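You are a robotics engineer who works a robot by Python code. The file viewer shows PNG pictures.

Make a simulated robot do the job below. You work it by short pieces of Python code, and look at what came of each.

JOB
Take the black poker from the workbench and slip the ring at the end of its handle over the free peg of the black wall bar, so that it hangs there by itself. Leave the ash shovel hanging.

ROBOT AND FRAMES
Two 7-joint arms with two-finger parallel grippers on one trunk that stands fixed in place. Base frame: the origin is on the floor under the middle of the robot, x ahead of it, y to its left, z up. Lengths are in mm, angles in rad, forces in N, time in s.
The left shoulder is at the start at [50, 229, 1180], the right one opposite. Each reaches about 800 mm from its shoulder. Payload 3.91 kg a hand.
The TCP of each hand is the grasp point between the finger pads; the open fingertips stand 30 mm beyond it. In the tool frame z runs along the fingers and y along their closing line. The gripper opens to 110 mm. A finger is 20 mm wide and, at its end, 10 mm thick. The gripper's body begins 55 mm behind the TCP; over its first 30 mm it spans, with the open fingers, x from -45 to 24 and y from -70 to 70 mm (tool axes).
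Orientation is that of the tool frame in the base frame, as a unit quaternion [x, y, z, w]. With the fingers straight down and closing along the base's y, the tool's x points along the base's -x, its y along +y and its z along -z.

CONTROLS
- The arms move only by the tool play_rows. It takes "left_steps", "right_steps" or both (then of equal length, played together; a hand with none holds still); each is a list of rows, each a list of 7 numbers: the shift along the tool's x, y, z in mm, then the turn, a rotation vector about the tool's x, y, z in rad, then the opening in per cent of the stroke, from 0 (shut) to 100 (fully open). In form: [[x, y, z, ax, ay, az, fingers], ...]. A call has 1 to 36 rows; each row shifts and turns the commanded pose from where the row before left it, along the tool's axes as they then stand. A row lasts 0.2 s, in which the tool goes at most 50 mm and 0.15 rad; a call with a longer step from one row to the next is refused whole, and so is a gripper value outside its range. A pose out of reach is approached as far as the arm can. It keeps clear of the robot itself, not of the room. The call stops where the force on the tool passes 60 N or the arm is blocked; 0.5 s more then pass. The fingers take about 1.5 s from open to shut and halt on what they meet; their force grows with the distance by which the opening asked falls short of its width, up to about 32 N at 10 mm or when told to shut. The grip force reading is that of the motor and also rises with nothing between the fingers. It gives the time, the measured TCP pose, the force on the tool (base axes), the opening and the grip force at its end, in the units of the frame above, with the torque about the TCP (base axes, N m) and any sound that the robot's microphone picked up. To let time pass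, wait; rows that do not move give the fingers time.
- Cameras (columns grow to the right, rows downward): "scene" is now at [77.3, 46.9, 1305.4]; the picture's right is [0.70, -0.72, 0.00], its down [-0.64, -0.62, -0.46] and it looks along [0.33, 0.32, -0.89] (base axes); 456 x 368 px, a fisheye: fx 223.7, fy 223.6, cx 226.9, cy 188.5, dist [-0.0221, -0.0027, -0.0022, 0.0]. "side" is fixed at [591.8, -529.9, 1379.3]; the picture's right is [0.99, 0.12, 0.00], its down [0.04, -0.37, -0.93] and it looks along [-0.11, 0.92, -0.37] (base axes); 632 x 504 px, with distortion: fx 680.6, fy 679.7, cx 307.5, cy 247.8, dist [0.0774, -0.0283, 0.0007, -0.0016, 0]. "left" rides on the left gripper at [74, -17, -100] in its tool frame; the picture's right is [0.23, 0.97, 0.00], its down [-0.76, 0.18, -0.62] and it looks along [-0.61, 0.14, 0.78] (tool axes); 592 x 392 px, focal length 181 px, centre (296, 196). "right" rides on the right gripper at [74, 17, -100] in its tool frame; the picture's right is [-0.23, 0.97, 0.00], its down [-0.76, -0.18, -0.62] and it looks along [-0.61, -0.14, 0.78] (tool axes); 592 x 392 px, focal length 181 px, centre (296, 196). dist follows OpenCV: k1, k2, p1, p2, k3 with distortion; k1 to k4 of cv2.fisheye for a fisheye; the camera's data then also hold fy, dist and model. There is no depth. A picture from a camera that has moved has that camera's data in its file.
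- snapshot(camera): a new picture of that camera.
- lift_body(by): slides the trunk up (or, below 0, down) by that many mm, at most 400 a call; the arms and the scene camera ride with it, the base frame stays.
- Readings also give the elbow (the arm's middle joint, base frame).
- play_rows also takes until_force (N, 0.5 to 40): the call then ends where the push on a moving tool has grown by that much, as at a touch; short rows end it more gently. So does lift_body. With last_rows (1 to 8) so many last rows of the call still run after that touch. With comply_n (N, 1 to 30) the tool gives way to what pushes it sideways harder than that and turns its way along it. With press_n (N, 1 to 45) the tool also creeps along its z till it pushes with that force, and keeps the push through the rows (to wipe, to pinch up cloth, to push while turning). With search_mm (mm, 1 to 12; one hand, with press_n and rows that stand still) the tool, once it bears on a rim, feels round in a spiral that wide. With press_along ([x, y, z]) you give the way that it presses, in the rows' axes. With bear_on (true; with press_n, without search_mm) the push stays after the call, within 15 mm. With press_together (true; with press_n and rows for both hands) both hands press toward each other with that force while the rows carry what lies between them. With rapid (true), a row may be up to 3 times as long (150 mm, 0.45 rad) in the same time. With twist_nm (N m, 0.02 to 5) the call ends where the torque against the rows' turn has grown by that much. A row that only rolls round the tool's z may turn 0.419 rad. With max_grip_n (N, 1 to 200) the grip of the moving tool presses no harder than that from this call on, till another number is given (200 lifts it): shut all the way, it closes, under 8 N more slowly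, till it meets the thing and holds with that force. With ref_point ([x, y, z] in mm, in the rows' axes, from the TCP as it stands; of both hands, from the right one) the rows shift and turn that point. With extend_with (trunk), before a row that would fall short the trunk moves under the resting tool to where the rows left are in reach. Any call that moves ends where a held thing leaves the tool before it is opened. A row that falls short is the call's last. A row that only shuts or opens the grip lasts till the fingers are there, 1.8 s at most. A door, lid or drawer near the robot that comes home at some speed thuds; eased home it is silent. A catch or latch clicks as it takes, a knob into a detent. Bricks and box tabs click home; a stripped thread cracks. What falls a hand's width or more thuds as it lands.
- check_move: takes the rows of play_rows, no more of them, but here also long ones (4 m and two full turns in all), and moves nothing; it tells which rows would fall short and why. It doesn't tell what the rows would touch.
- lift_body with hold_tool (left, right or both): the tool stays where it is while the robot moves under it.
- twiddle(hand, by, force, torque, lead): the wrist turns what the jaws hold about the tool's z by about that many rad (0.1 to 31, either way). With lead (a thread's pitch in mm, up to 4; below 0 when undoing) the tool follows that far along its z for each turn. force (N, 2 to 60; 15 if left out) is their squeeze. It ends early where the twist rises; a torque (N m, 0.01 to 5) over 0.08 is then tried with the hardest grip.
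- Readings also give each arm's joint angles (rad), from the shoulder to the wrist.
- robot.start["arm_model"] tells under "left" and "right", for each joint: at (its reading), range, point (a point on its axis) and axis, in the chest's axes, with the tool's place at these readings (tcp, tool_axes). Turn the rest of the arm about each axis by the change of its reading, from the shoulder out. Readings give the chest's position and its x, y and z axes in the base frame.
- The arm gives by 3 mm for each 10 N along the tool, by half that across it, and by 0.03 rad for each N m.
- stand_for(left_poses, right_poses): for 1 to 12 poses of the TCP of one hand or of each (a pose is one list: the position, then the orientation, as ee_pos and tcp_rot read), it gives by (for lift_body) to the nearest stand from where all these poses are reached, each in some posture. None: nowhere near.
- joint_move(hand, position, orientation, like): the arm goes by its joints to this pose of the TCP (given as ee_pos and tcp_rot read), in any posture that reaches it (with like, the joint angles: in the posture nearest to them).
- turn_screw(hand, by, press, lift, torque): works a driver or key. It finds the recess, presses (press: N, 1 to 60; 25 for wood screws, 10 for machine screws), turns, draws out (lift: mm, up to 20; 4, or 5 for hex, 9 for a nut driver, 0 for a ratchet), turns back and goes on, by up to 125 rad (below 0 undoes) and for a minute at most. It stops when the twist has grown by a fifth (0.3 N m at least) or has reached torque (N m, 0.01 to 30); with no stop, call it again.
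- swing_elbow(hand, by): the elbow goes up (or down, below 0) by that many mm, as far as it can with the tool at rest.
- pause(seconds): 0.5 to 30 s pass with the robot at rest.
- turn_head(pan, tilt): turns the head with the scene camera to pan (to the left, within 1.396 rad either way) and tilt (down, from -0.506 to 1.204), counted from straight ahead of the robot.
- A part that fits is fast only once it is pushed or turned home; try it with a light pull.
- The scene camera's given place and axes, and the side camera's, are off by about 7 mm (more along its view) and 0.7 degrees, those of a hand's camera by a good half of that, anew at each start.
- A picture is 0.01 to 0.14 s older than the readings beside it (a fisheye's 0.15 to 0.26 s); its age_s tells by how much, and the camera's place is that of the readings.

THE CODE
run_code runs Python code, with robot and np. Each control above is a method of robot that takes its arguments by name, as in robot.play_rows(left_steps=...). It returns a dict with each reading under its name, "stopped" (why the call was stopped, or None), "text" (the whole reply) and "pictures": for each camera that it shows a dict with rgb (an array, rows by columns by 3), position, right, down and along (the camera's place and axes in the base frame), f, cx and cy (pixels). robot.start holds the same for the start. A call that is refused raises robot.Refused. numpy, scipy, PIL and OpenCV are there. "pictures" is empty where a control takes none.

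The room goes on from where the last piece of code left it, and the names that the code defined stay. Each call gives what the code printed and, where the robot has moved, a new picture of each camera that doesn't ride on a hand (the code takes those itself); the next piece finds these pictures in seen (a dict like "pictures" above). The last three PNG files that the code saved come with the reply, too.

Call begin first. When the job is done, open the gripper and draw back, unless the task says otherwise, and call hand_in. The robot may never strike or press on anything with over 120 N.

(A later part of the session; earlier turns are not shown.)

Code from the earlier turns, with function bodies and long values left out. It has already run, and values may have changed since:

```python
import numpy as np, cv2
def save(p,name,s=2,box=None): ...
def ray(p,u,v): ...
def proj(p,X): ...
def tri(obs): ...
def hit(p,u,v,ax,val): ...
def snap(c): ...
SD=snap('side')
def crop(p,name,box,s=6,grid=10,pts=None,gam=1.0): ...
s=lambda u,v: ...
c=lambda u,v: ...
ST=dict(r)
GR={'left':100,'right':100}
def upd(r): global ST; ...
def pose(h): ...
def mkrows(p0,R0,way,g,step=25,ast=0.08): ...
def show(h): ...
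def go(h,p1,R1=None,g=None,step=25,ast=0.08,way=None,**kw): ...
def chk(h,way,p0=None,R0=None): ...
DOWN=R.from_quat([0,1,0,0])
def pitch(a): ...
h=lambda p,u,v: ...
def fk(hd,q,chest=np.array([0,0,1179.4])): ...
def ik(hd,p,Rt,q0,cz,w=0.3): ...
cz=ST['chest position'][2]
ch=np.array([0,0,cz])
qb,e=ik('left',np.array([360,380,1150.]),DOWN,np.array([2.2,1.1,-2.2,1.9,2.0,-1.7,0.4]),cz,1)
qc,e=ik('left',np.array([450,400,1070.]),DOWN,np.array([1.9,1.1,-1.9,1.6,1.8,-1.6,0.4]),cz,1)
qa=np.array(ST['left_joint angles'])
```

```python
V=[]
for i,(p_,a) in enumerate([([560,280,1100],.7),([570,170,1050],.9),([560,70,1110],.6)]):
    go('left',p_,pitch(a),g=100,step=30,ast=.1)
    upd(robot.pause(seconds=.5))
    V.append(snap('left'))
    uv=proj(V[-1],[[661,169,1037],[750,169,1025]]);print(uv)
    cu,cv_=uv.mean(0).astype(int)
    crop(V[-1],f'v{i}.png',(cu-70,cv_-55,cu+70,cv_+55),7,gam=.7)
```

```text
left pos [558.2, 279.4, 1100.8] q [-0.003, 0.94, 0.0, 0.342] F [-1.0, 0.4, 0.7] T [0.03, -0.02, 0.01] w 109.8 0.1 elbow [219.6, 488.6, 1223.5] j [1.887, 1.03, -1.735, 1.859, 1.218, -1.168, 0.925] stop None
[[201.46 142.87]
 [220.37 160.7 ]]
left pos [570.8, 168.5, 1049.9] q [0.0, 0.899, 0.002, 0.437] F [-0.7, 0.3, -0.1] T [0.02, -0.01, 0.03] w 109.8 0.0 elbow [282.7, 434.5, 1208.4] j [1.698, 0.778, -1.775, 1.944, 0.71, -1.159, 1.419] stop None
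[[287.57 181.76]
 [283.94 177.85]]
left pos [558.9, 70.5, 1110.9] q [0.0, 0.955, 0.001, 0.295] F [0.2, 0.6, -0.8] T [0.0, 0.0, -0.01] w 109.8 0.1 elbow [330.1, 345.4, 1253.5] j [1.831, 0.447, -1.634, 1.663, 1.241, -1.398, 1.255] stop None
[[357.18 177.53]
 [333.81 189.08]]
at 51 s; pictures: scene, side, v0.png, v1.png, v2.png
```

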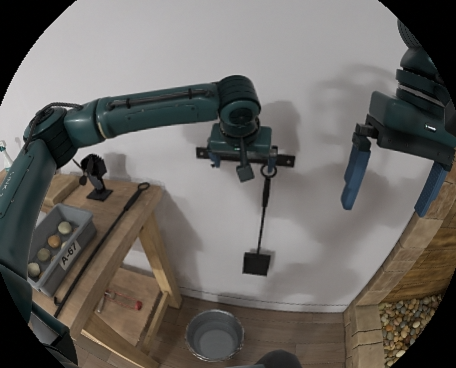

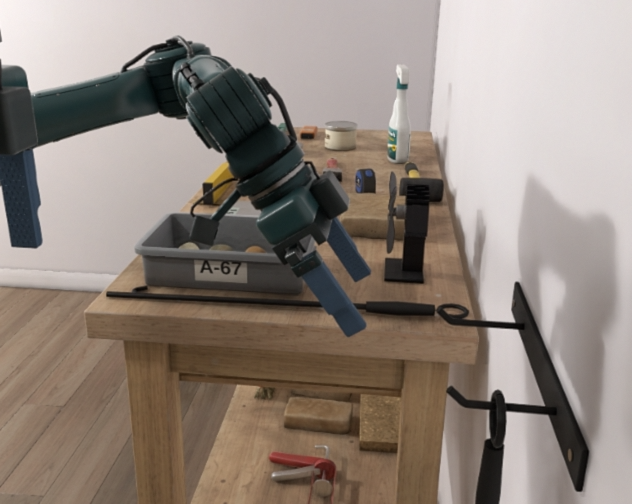

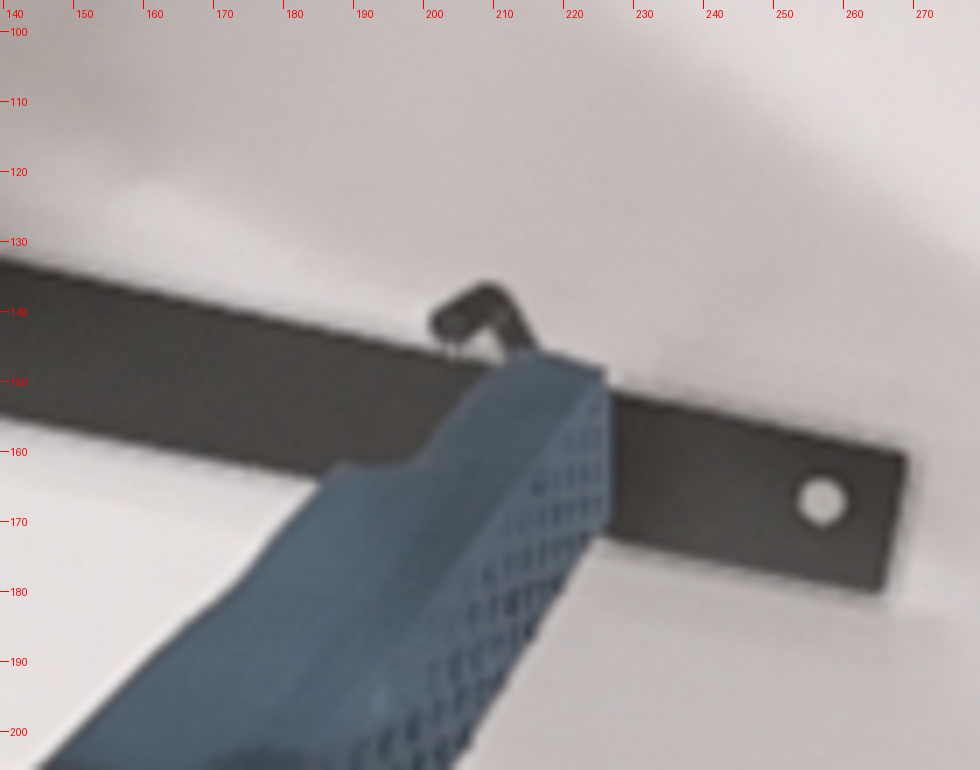

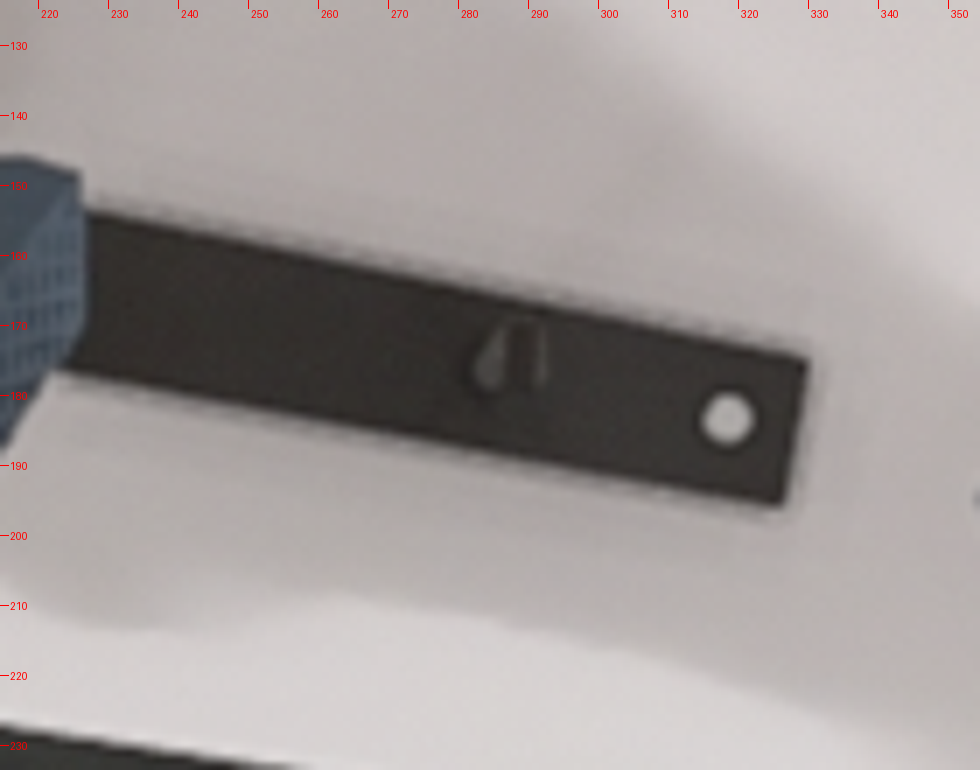

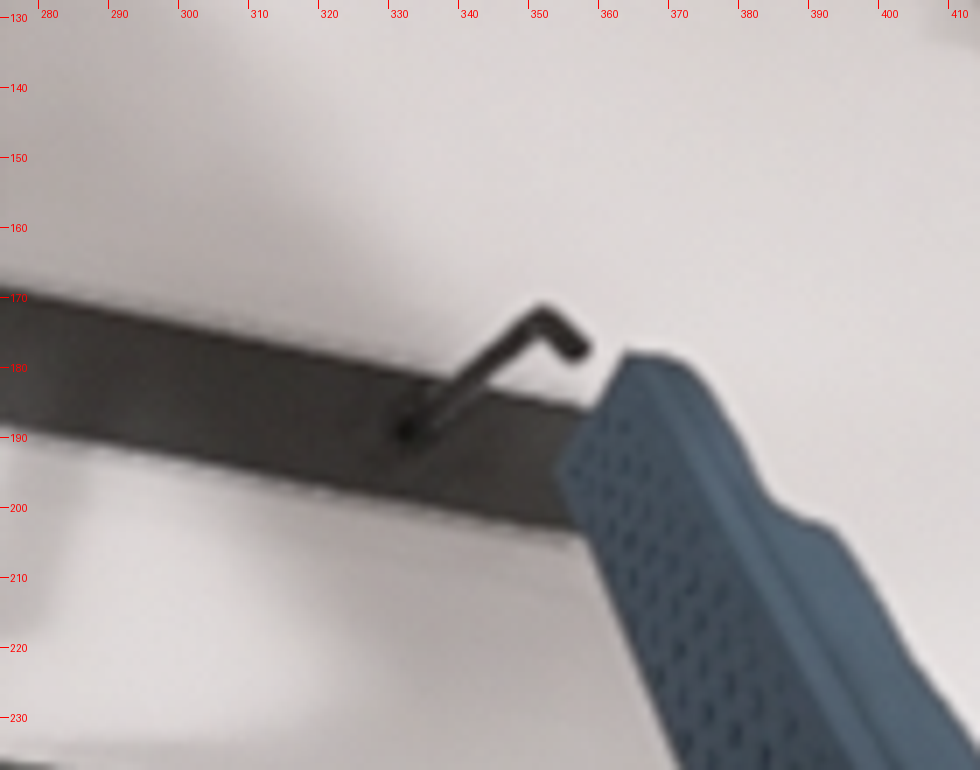

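```python
print('tip',tri([(V[0],203.8,141.8),(V[2],356.6,177.2)]))
print('bend',tri([(V[0],209.3,138),(V[2],352,172.8)]))
print('screw',tri([(V[0],257,167.2),(V[1],318.5,183.3)]))
print('root',hit(V[2],332.7,189,1,169))
print('side tip',hit(SD,437.8,309,1,169),'bend',hit(SD,451,321,1,169),'root',hit(SD,523,326,1,169))
go('left',None,way=[([520,250,1100],pitch(.3)),([525,440,1030],DOWN),([529,455,965],DOWN)],g=40,step=30,ast=.1)
upd(robot.pause(seconds=.6));show('left')
L7=snap('left');save(L7,'l.png')
```

```text
tip (array([ 664.5,  170. , 1034.2]), [0.6, 0.6])
bend (array([ 678.6,  169.6, 1021.2]), [0.5, 0.5])
screw (array([ 754.8,  230.6, 1022.1]), [0.4, 0.4])
root [ 756.1  169.  1022.8]
side tip [ 658.   169.  1033.8] bend [ 673.6  169.  1019.7] root [ 751.8  169.  1018.6]
left pos [531.5, 454.0, 961.6] q [0.002, 1.0, -0.002, -0.003] F [0.4, -0.9, -1.0] T [0.0, -0.03, -0.05] w 44.2 0.2 elbow [232.1, 480.4, 1179.6] j [1.576, 1.002, -1.681, 1.155, 1.621, -1.478, 0.147] stop None
left pos [532.1, 454.4, 963.0] q [0.002, 1.0, -0.001, -0.002] F [-0.3, 0.0, 0.3] T [-0.01, -0.04, -0.03] w 44.2 0.1 elbow [233.4, 479.2, 1178.6] j [1.576, 1.004, -1.681, 1.157, 1.62, -1.478, 0.145] stop None
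at 55 s; pictures: scene, side, l.png
```

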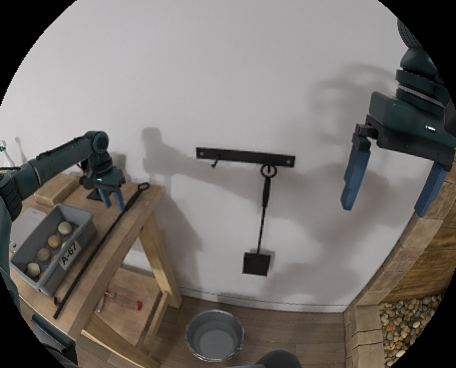

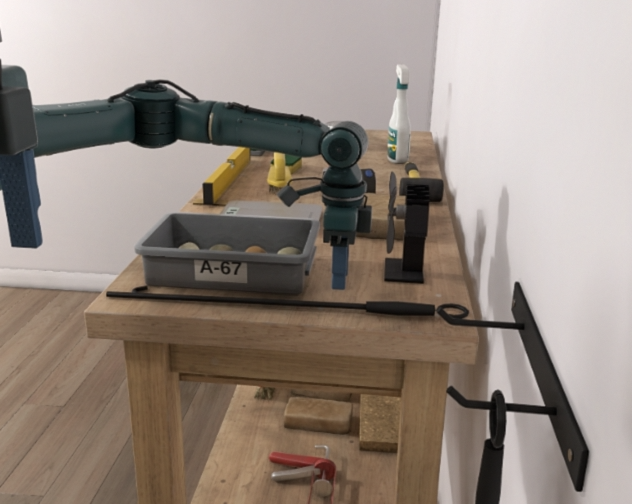

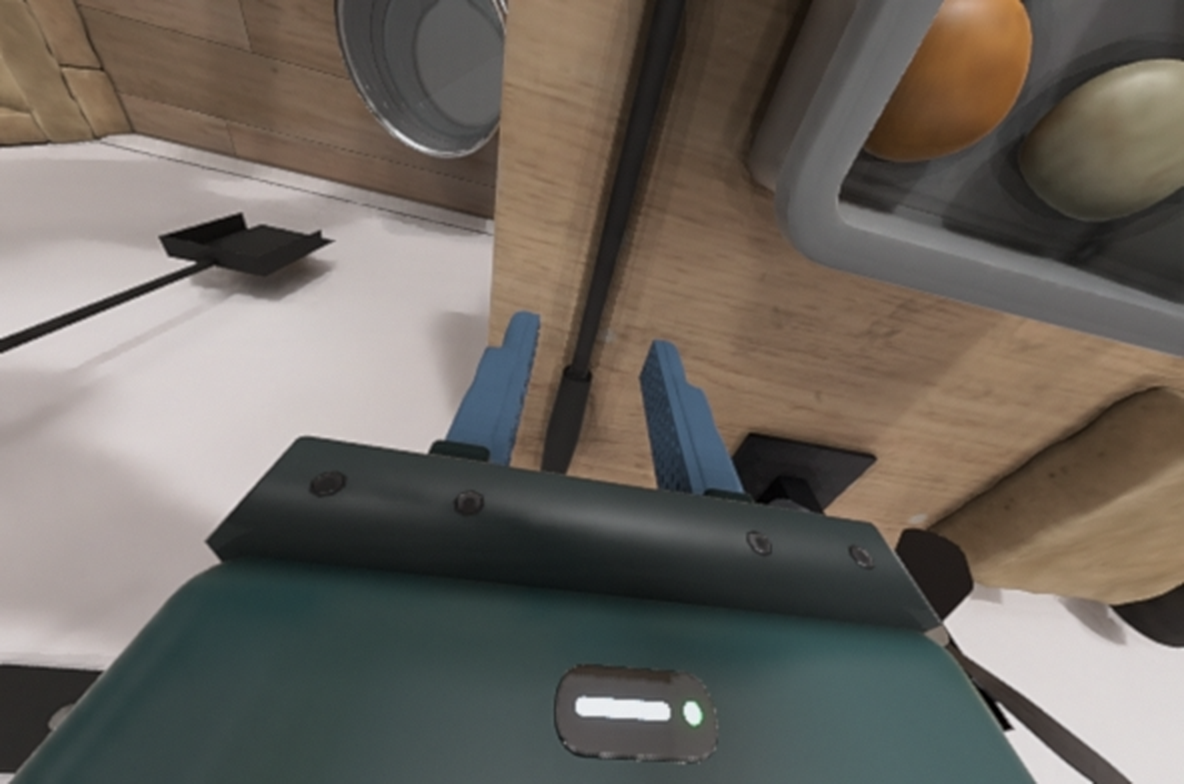

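```python
go('left',[529,455,922],DOWN,step=8)
upd(robot.pause(seconds=.5))
r=go('left',[529,455,911],DOWN,step=2,until_force=4)
upd(robot.pause(seconds=.5));show('left')
```

```text
left pos [526.4, 456.1, 922.6] q [0.001, 1.0, -0.001, -0.003] F [-0.3, 0.6, 0.3] T [0.01, 0.02, 0.01] w 44.2 0.1 elbow [233.2, 479.9, 1172.7] j [1.494, 1.0, -1.696, 1.145, 1.616, -1.384, 0.138] stop None
left pos [529.2, 455.8, 911.1] q [-0.002, 1.0, 0.001, 0.0] F [-0.2, 1.0, -0.7] T [-0.01, 0.02, 0.02] w 44.2 0.0 elbow [239.4, 476.4, 1164.9] j [1.468, 0.983, -1.696, 1.126, 1.609, -1.354, 0.147] stop None
left pos [529.2, 455.8, 911.0] q [-0.002, 1.0, 0.001, 0.0] F [-0.9, 1.2, 0.1] T [-0.03, 0.02, 0.02] w 44.3 0.1 elbow [239.4, 476.4, 1164.9] j [1.466, 0.983, -1.696, 1.126, 1.609, -1.356, 0.147] stop None
at 60 s; pictures: scene, side
```

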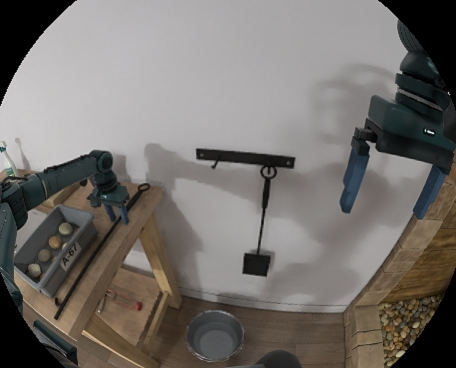

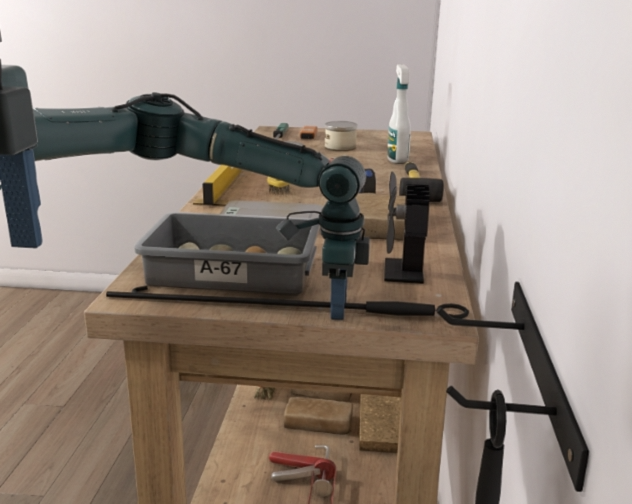

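```python
GR['left']=0
upd(robot.play_rows(left_steps=[[0,0,0,0,0,0,20],[0,0,0,0,0,0,0],[0,0,0,0,0,0,0],[0,0,0,0,0,0,0]]));show('left')
upd(robot.play_rows(left_steps=[[0,0,-3,0,0,0,0]]*7));show('left')
upd(robot.pause(seconds=1));show('left')
if ST['left_grip_width']>7 and ST['left_wrist_force'][2]<-2.5:
    go('left',None,way=[([527,430,948],DOWN),([522,290,965],DOWN)],step=14)
crop(snap('side'),'b.png',(40,240,540,380),3,grid=20,gam=.7)
```

```text
left pos [529.3, 455.6, 911.1] q [-0.002, 1.0, 0.001, 0.0] F [-0.6, -0.3, -0.6] T [0.01, 0.04, -0.02] w 9.5 32.0 elbow [239.4, 476.4, 1164.9] j [1.468, 0.983, -1.696, 1.126, 1.609, -1.356, 0.147] stop None
left pos [530.0, 454.0, 932.5] q [-0.002, 1.0, 0.001, 0.001] F [-0.7, -0.2, -4.7] T [0.0, -0.09, 0.03] w 9.5 32.4 elbow [234.4, 480.7, 1170.0] j [1.501, 0.998, -1.679, 1.15, 1.604, -1.401, 0.155] stop None
left pos [530.0, 454.1, 932.2] q [-0.002, 1.0, 0.001, 0.001] F [0.0, -0.9, -5.3] T [-0.01, -0.07, 0.01] w 9.5 31.9 elbow [234.4, 480.7, 1170.0] j [1.501, 0.998, -1.681, 1.15, 1.604, -1.401, 0.155] stop None
left pos [521.1, 291.2, 962.8] q [0.001, 1.0, 0.0, -0.001] F [-0.3, -0.5, -4.7] T [0.0, -0.06, -0.01] w 9.5 32.8 elbow [270.3, 447.3, 1185.3] j [1.566, 0.853, -1.67, 1.48, 1.578, -1.47, 0.625] stop None
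at 67 s; pictures: scene, side, b.png
```

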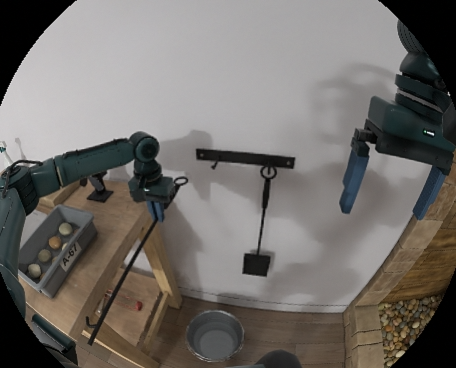

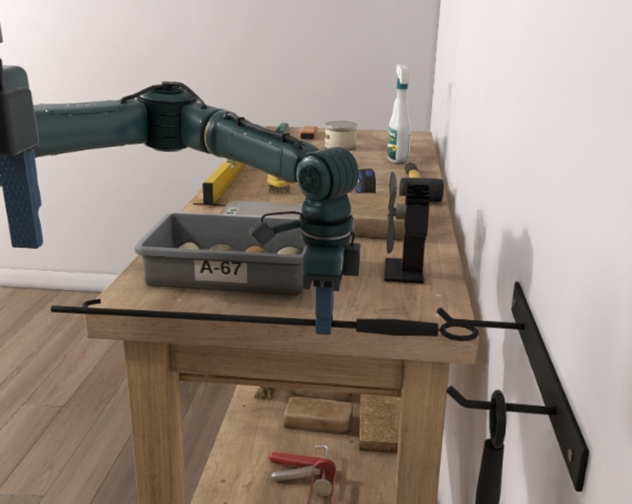

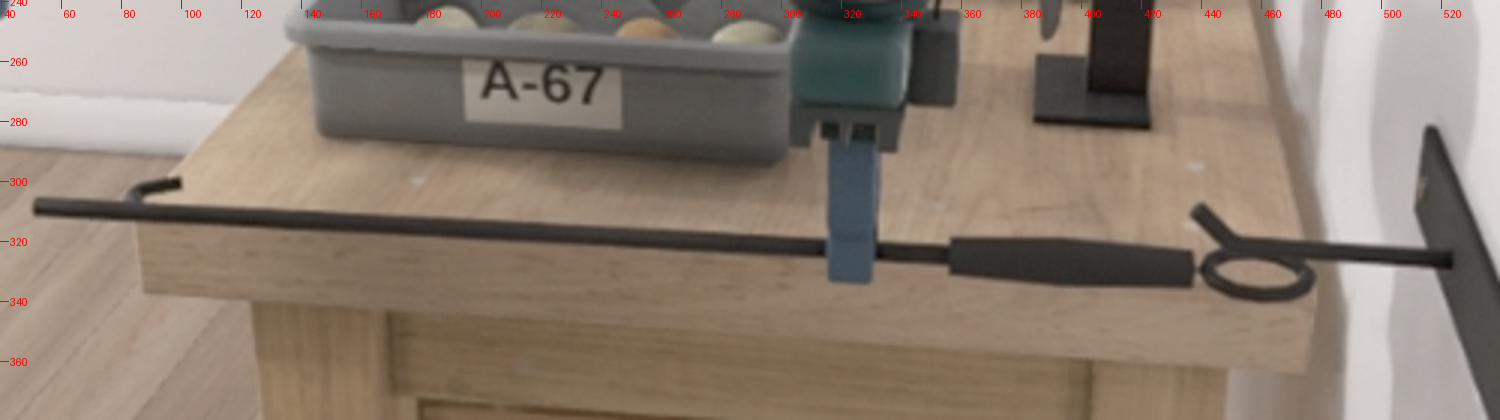

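```python
for t in [.35,.7,1]:
    r=go('left',[522+38*t,290-40*t,965-50*t],pitch(t*np.pi/2),step=15,ast=.05)
    if r['stopped'] or (ST['left_elbow'][2]<1050 and ST['left_elbow'][1]>380): print('halt');break
```

```text
left pos [535.4, 274.6, 946.8] q [0.0, 0.963, 0.0, 0.27] F [-0.1, -0.1, -4.8] T [0.01, -0.03, 0.0] w 9.5 32.2 elbow [230.1, 484.0, 1169.2] j [1.457, 1.018, -1.689, 1.852, 0.983, -1.051, 1.019] stop None
left pos [549.8, 261.7, 930.1] q [-0.002, 0.854, -0.001, 0.52] F [0.6, -0.6, -4.0] T [0.0, 0.06, -0.04] w 9.5 31.7 elbow [208.6, 487.3, 1113.6] j [1.157, 1.042, -1.651, 1.953, -0.012, -0.909, 1.621] stop None
left pos [561.3, 248.4, 913.4] q [0.0, 0.707, 0.001, 0.707] F [0.4, -0.6, -3.4] T [0.02, 0.12, 0.02] w 9.5 31.6 elbow [210.5, 458.1, 1057.7] j [0.881, 0.899, -1.604, 1.74, -0.855, -1.058, 2.11] stop None
at 75 s; pictures: scene, side
```

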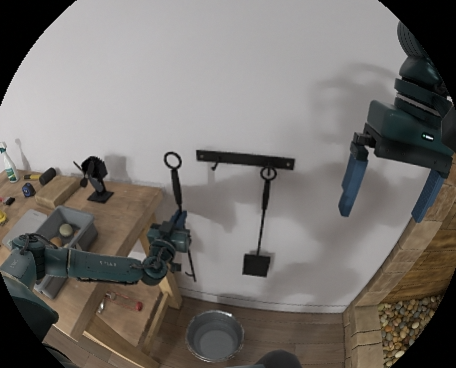

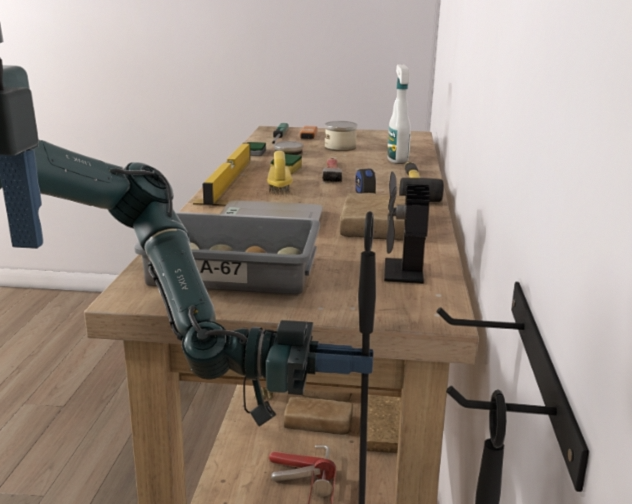

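```python
UP=pitch(np.pi/2)
go('left',[590,170,900],UP,step=15)
go('left',[605,170,847],UP,step=12)
upd(robot.pause(seconds=1));show('left')
def ringpos():
    p_,R_=pose('left');return p_+R_.apply([-185,0,19])
def look():
    global A,B
    A=snap('side');B=snap('scene')
    X=ringpos();print('ring model',X,'side',proj(A,X),'scene',proj(B,X))
    print('tip side',proj(A,[664.5,170,1034.2]),'scene',proj(B,[664.5,170,1034.2]))
    crop(A,'a.png',(380,270,540,400),7,gam=.7)
    crop(B,'b.png',(180,140,250,200),14,grid=5,gam=.7)
look()
```

```text
left pos [588.1, 171.0, 902.7] q [0.001, 0.705, 0.002, 0.709] F [-0.3, -0.1, -4.9] T [0.02, 0.1, 0.0] w 9.5 32.3 elbow [249.9, 403.4, 1021.9] j [0.897, 0.658, -1.578, 1.607, -0.785, -1.108, 1.995] stop None
left pos [606.1, 169.7, 844.9] q [-0.001, 0.705, -0.002, 0.709] F [0.1, -0.4, -4.8] T [0.0, 0.07, -0.03] w 9.5 31.4 elbow [255.2, 369.4, 999.5] j [0.848, 0.543, -1.609, 1.351, -0.895, -1.058, 2.169] stop None
left pos [605.8, 170.0, 844.7] q [-0.001, 0.705, -0.002, 0.709] F [0.2, 1.0, -4.9] T [0.01, 0.12, -0.06] w 9.5 32.6 elbow [255.2, 369.4, 999.5] j [0.848, 0.545, -1.609, 1.351, -0.895, -1.058, 2.171] stop None
ring model [ 623.75  170.76 1029.8 ] side [[406.7  309.83]] scene [[208.81 176.75]]
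tip side [[443.68 308.59]] scene [[212.75 168.22]]
at 80 s; pictures: scene, side, a.png, b.png
```

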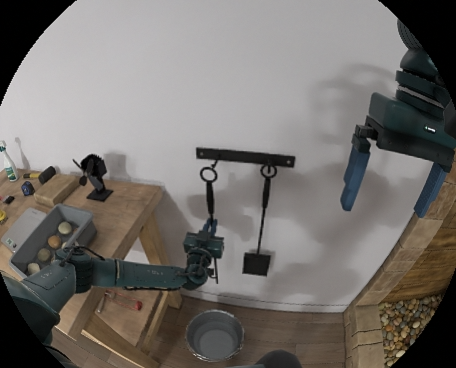

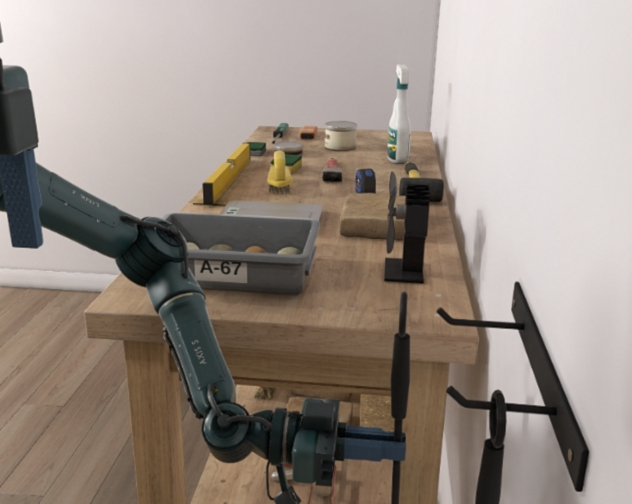

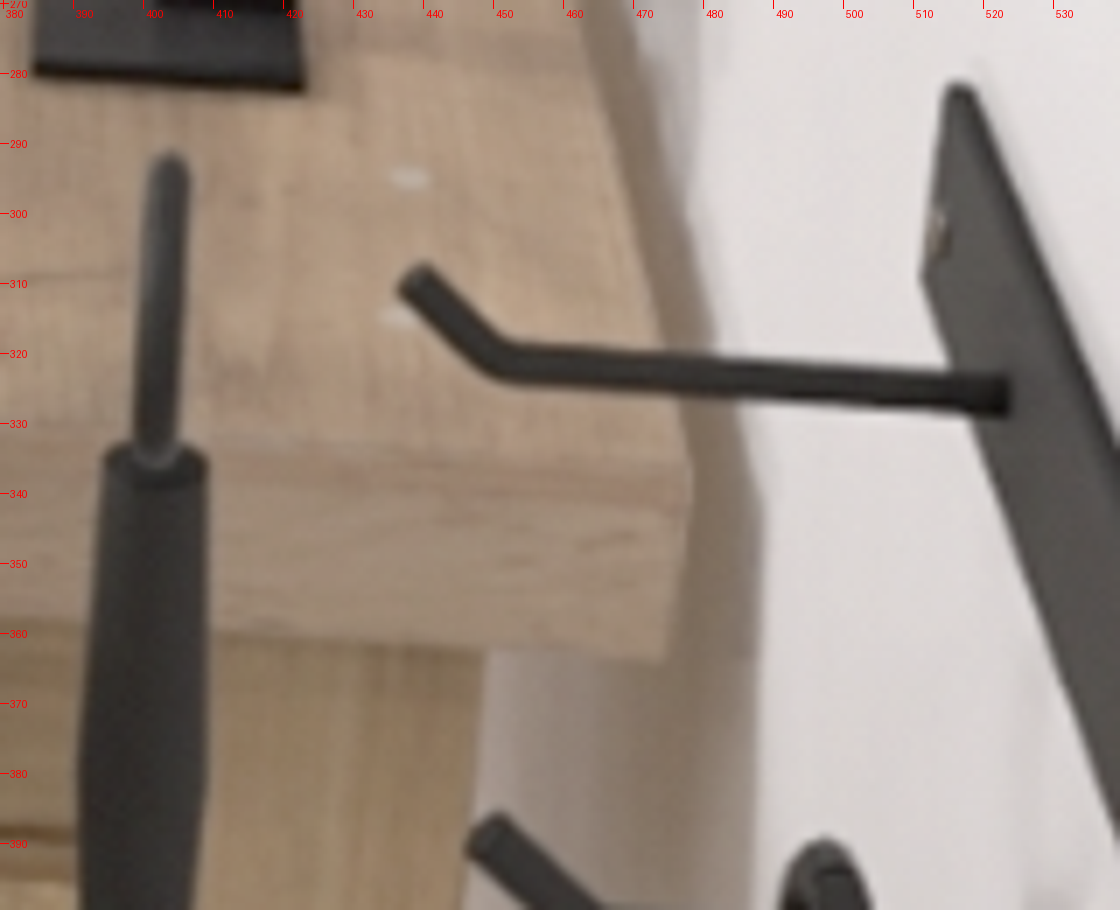

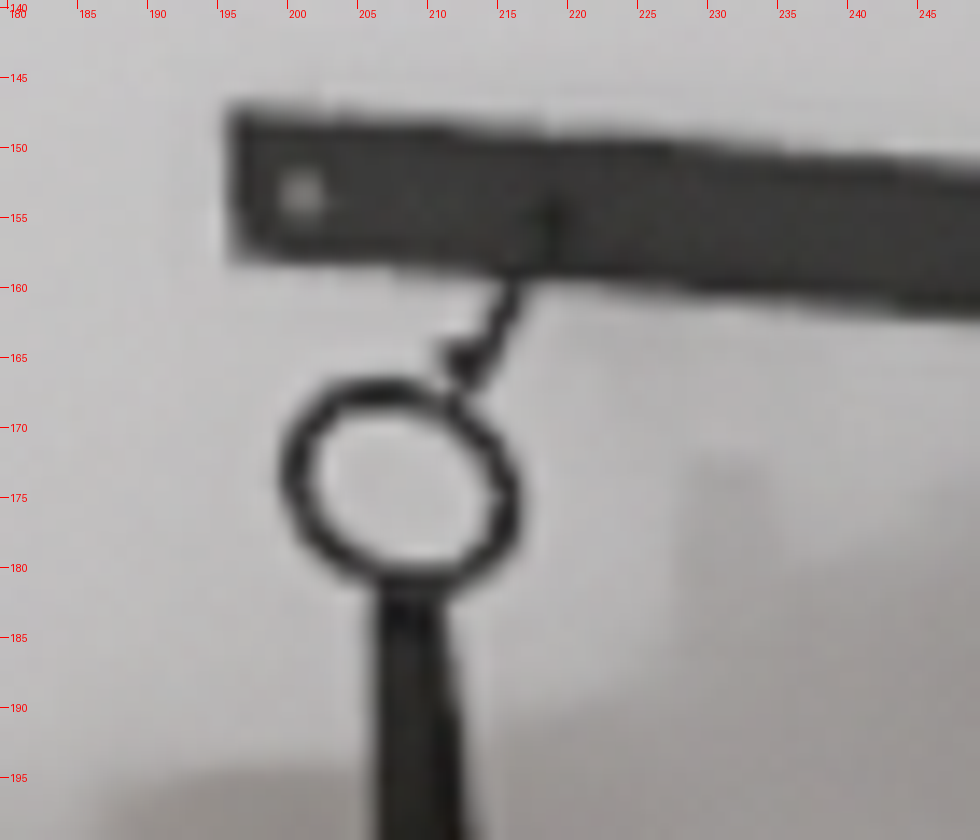

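```python
go('left',[630,170,850],UP,step=8)
upd(robot.pause(seconds=.6));show('left')
r=go('left',[665,170,848],UP,step=4,until_force=3)
upd(robot.pause(seconds=.6));show('left')
look()
```

```text
left pos [630.9, 170.0, 851.3] q [0.001, 0.709, 0.001, 0.706] F [0.6, 0.1, -4.4] T [-0.04, 0.12, 0.0] w 9.5 32.3 elbow [265.4, 363.4, 1005.5] j [0.881, 0.51, -1.588, 1.272, -0.873, -0.988, 2.166] stop None
left pos [630.8, 170.1, 851.1] q [0.002, 0.709, 0.001, 0.705] F [0.1, -1.0, -4.3] T [-0.02, 0.14, 0.01] w 9.5 32.2 elbow [265.4, 363.4, 1005.5] j [0.88, 0.51, -1.588, 1.272, -0.873, -0.988, 2.166] stop None
left pos [664.7, 171.1, 851.3] q [-0.001, 0.706, -0.003, 0.708] F [-0.6, -0.2, -4.5] T [-0.01, 0.08, -0.01] w 9.5 32.8 elbow [279.8, 340.2, 1002.8] j [0.918, 0.431, -1.595, 1.094, -0.897, -0.911, 2.255] stop None
left pos [664.5, 171.5, 851.2] q [0.0, 0.707, -0.002, 0.708] F [-0.5, -0.1, -3.9] T [-0.01, 0.11, 0.02] w 9.5 31.6 elbow [281.0, 340.7, 1009.0] j [0.918, 0.431, -1.595, 1.096, -0.897, -0.911, 2.255] stop None
ring model [ 683.24  171.97 1036.23] side [[460.76 307.1 ]] scene [[213.67 164.59]]
tip side [[443.68 308.59]] scene [[212.74 168.31]]
at 85 s; pictures: scene, side, a.png, b.png
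```

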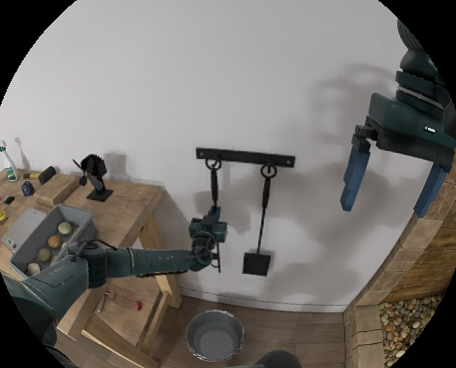

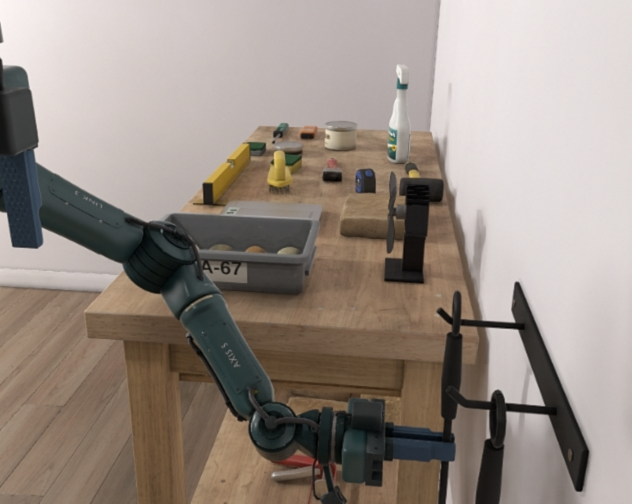

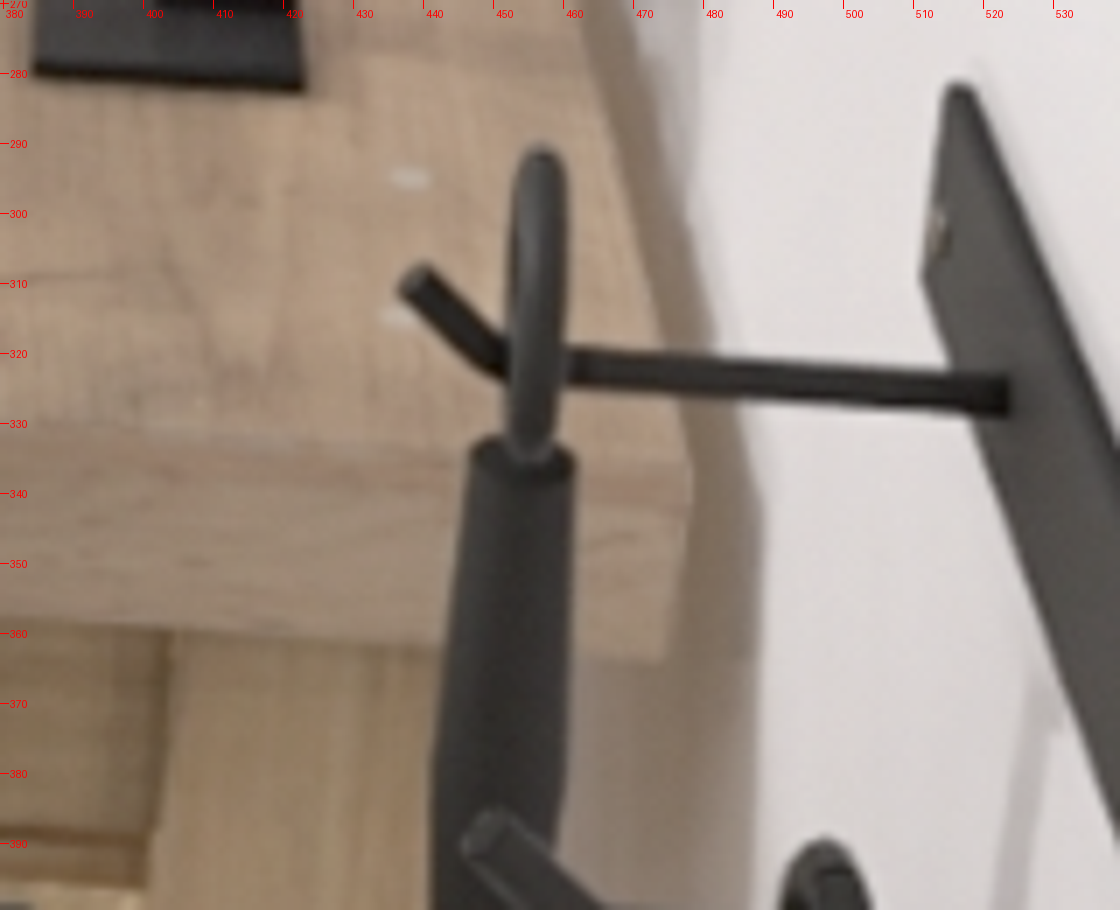

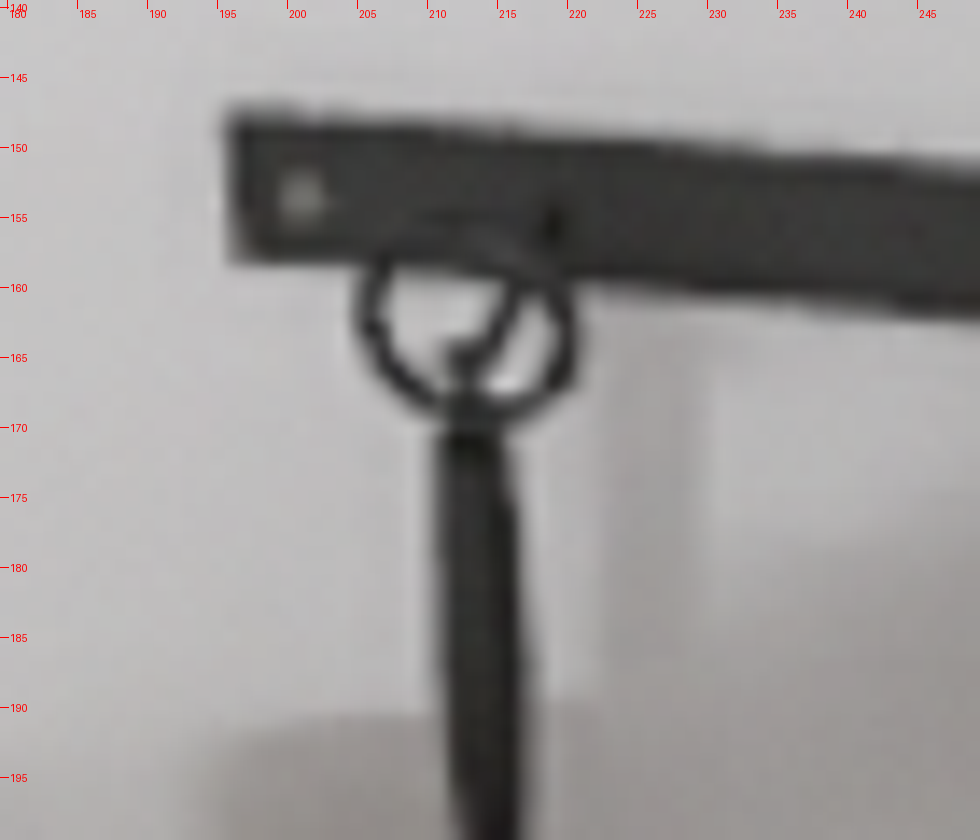

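```python
r=go('left',[692,170,840],UP,step=4,until_force=3)
upd(robot.pause(seconds=.8));show('left')
if not r['stopped']:
    r=go('left',[692,170,818],UP,step=1,until_force=3)
    upd(robot.pause(seconds=1.5));show('left')
look()
```

```text
left pos [691.0, 168.1, 838.5] q [0.0, 0.706, -0.003, 0.708] F [0.5, 0.0, -5.0] T [0.03, 0.09, 0.01] w 9.5 32.3 elbow [288.9, 306.4, 1003.3] j [0.927, 0.319, -1.595, 0.866, -0.965, -0.833, 2.372] stop None
left pos [690.8, 167.9, 838.3] q [-0.001, 0.707, -0.002, 0.708] F [-0.3, 0.0, -4.5] T [0.04, 0.09, 0.01] w 9.5 31.4 elbow [288.9, 306.4, 1003.3] j [0.927, 0.319, -1.595, 0.866, -0.963, -0.833, 2.372] stop None
time_s: 90.9
left_ee_pos: [692.6, 170.7, 826.5]
left_tcp_rot: [0.0, 0.706, -0.001, 0.708]
left_wrist_force: [0.1, 0.1, -2.6]
left_torque: [0.07, 0.03, 0.0]
left_grip_width: 9.5
left_grasp_force: 32.2
left_joint angles: [0.916, 0.284, -1.604, 0.785, -1.007, -0.822, 2.433]
left_elbow: [288.2, 297.8, 995.7]
right_ee_pos: [331.0, -139.5, 1218.3]
right_tcp_rot: [0.001, 1.0, 0.0, 0.0]
right_wrist_force: [-0.2, 0.3, 0.1]
right_torque: [-0.02, 0.01, -0.04]
right_grip_width: 110.0
right_grasp_force: 0.0
right_joint angles: [2.169, 0.714, -1.477, 1.97, -0.948, 1.817, -1.784]
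right_elbow: [255.3, -416.6, 1323.6]
left joints allow a turn about the tool's z of: [5.76, -0.524]
trunk travel left (down, up): [-403.0, 100.0]
chest position: [-1.1, -0.6, 1183.2]
chest axes: [[1.0, 0.0, -0.0003], [0.0, 1.0, 0.0], [0.0003, 0.0, 1.0]]
head pan, tilt: [0.199, 0.602]
stopped in row 13 (left hand): the force on the tool changed by as much as was asked; the commanded pose now lies on the row's line, as far along as the tool got
left pos [692.6, 170.7, 826.5] q [0.0, 0.706, -0.001, 0.708] F [0.1, 0.1, -2.6] T [0.07, 0.03, 0.0] w 9.5 32.2 elbow [288.2, 297.8, 995.7] j [0.916, 0.284, -1.604, 0.785, -1.007, -0.822, 2.433] stop stopped in row 13 (left hand): the force on the tool changed by as much as was asked; the commanded pose now lies on the row's line, as far along as the tool got
left pos [692.3, 169.2, 827.3] q [0.001, 0.706, -0.001, 0.708] F [0.8, -0.6, -3.5] T [0.16, 0.09, -0.04] w 9.5 31.6 elbow [289.5, 301.8, 1000.0] j [0.916, 0.29, -1.602, 0.794, -1.004, -0.822, 2.424] stop None
ring model [ 710.78  169.15 1012.35] side [[484.42 328.66]] scene [[216.92 167.35]]
tip side [[443.68 308.59]] scene [[212.68 168.37]]
at 92 s; pictures: scene, side, a.png, b.png
```

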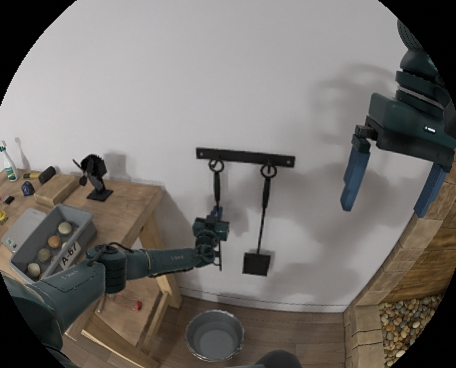

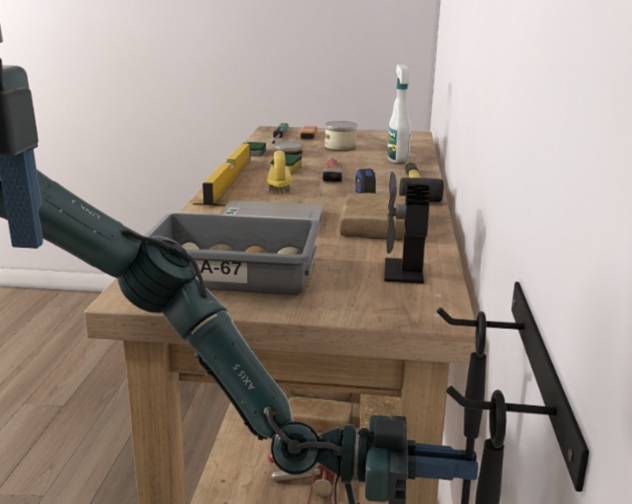

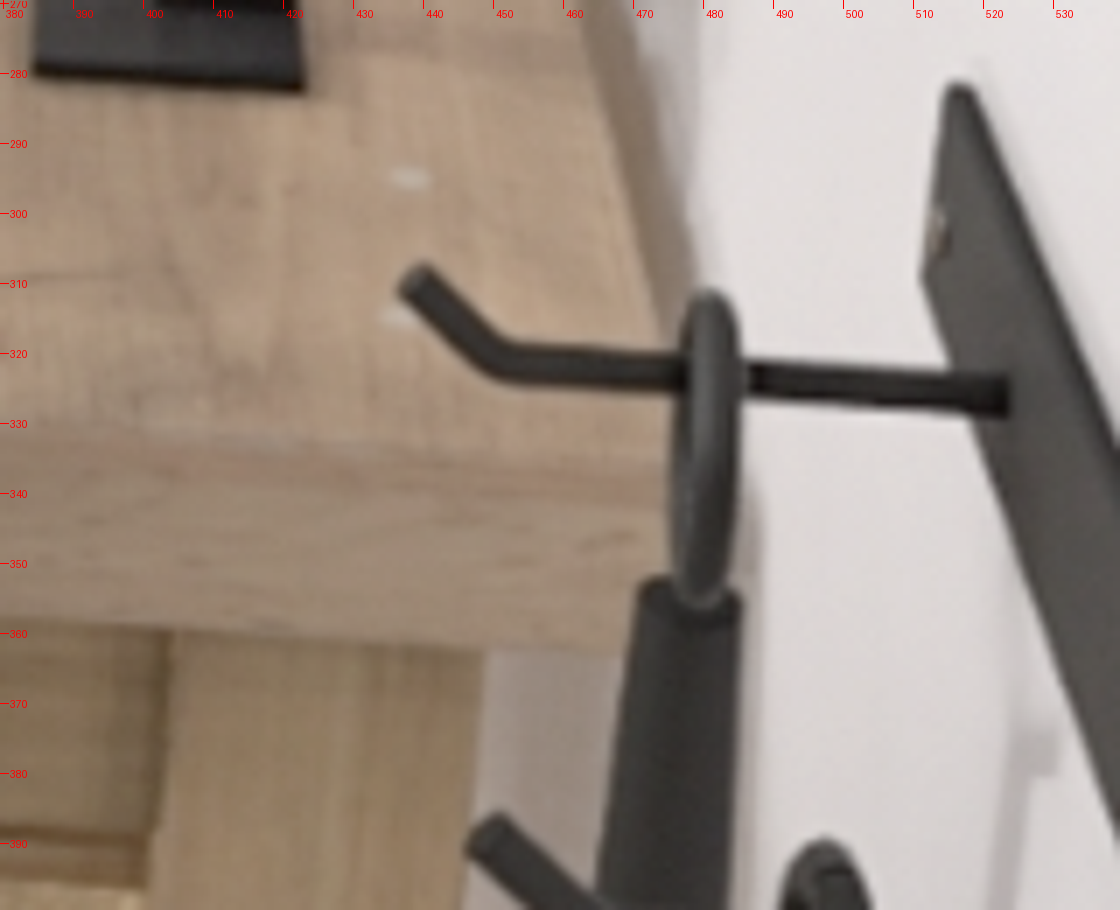

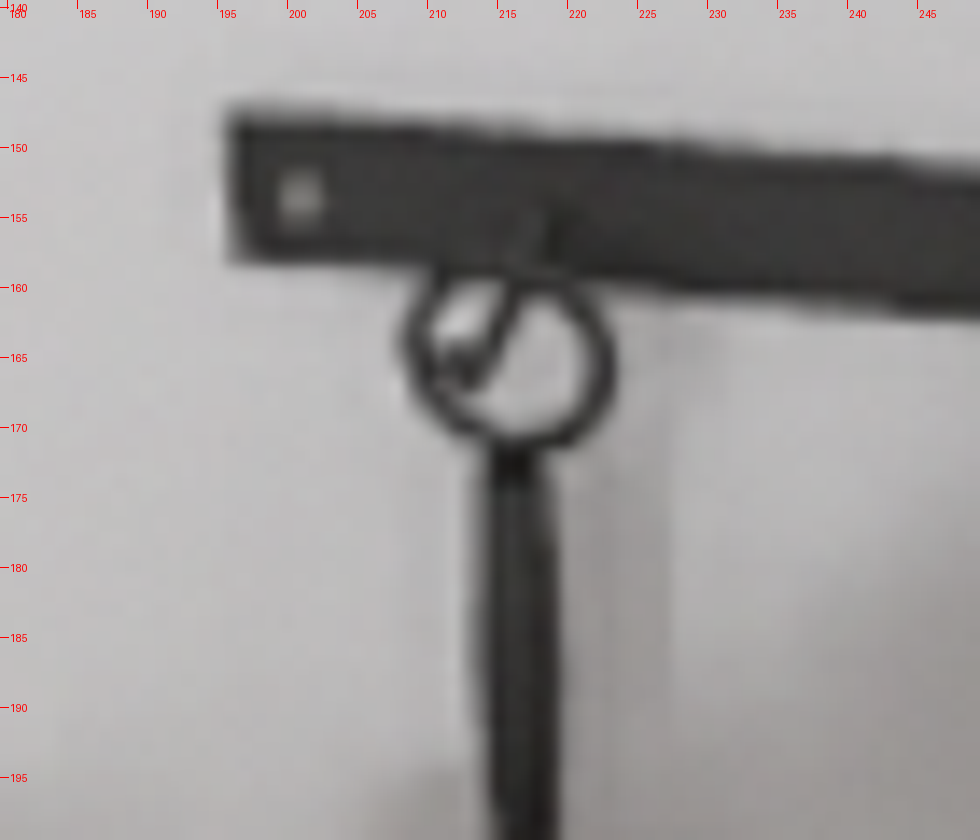

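```python
for i in range(4):
    upd(robot.play_rows(left_steps=[[0.7,0,0,0,0,0,0]]))
    upd(robot.pause(seconds=1.2));show('left')
    if ST['left_wrist_force'][2]>-1.2: break
```

```text
left pos [692.5, 168.9, 826.9] q [-0.003, 0.707, 0.002, 0.707] F [0.1, 1.1, -0.4] T [-0.06, 0.04, -0.02] w 9.5 32.3 elbow [288.6, 294.4, 998.8] j [0.915, 0.281, -1.597, 0.785, -0.995, -0.824, 2.417] stop None
at 94 s; pictures: scene, side
```

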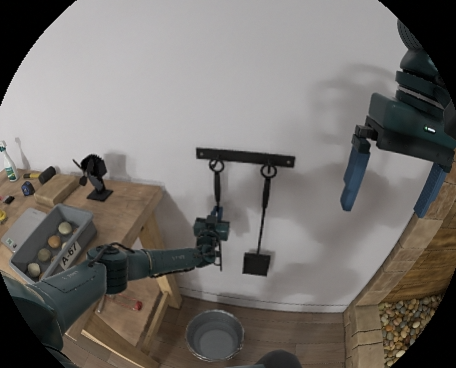

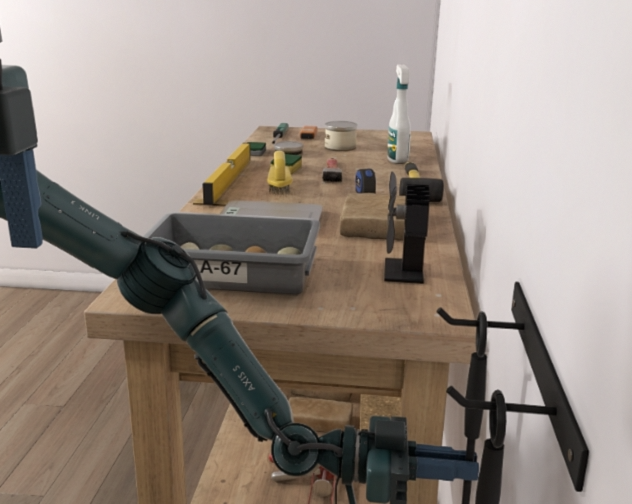

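```python
upd(robot.play_rows(left_steps=[[0,0,0,0,0,0,g] for g in (12,16,25,45,70,70)]));GR['left']=70;show('left')
go('left',None,way=[([630,169,830],UP),([580,150,890],UP)],step=12)
GR['left']=100
upd(robot.play_rows(left_steps=[[0,0,0,0,0,0,100]]))
r=upd(robot.pause(seconds=5));print(r['text'])
look()
save(snap('left'),'l.png')
```

```text
left pos [692.7, 168.9, 827.4] q [-0.002, 0.706, 0.001, 0.708] F [0.1, 1.1, 0.6] T [0.02, 0.0, 0.04] w 77.4 0.0 elbow [289.2, 296.0, 998.6] j [0.915, 0.281, -1.597, 0.785, -0.997, -0.824, 2.417] stop None
left pos [579.5, 150.3, 890.5] q [-0.001, 0.707, -0.002, 0.707] F [-0.6, -1.0, 0.2] T [0.02, -0.01, -0.01] w 77.4 0.0 elbow [250.4, 391.3, 1005.5] j [0.841, 0.607, -1.545, 1.593, -0.812, -1.126, 1.967] stop None
time_s: 106.3
left_ee_pos: [579.5, 150.2, 890.5]
left_tcp_rot: [-0.001, 0.707, -0.002, 0.707]
left_wrist_force: [0.8, -0.1, -0.1]
left_mean force: [0.03, -0.01, 0.09]
left_torque: [0.03, 0.0, 0.0]
left_grip_width: 109.9
left_grasp_force: 0.0
left_joint angles: [0.841, 0.607, -1.545, 1.593, -0.812, -1.126, 1.969]
left_elbow: [250.4, 391.3, 1005.5]
right_ee_pos: [330.7, -139.5, 1218.4]
right_tcp_rot: [0.001, 1.0, 0.0, 0.0]
right_wrist_force: [0.4, 0.2, 0.0]
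right_mean force: [-0.02, -0.02, -0.03]
right_torque: [0.02, 0.05, -0.01]
right_grip_width: 110.0
right_grasp_force: 0.0
right_joint angles: [2.169, 0.714, -1.477, 1.97, -0.948, 1.817, -1.784]
right_elbow: [255.3, -416.6, 1323.6]
trunk travel left (down, up): [-403.0, 100.0]
chest position: [-1.4, -0.6, 1183.1]
chest axes: [[1.0, 0.0, 0.0], [0.0, 1.0, 0.0], [0.0, 0.0, 1.0]]
head pan, tilt: [0.199, 0.602]
ring model [ 598.5   150.96 1075.5 ] side [[385.76 279.07]] scene [[212.93 167.34]]
tip side [[443.68 308.59]] scene [[212.73 168.33]]
at 106 s; pictures: scene, side, a.png, b.png, l.png
```

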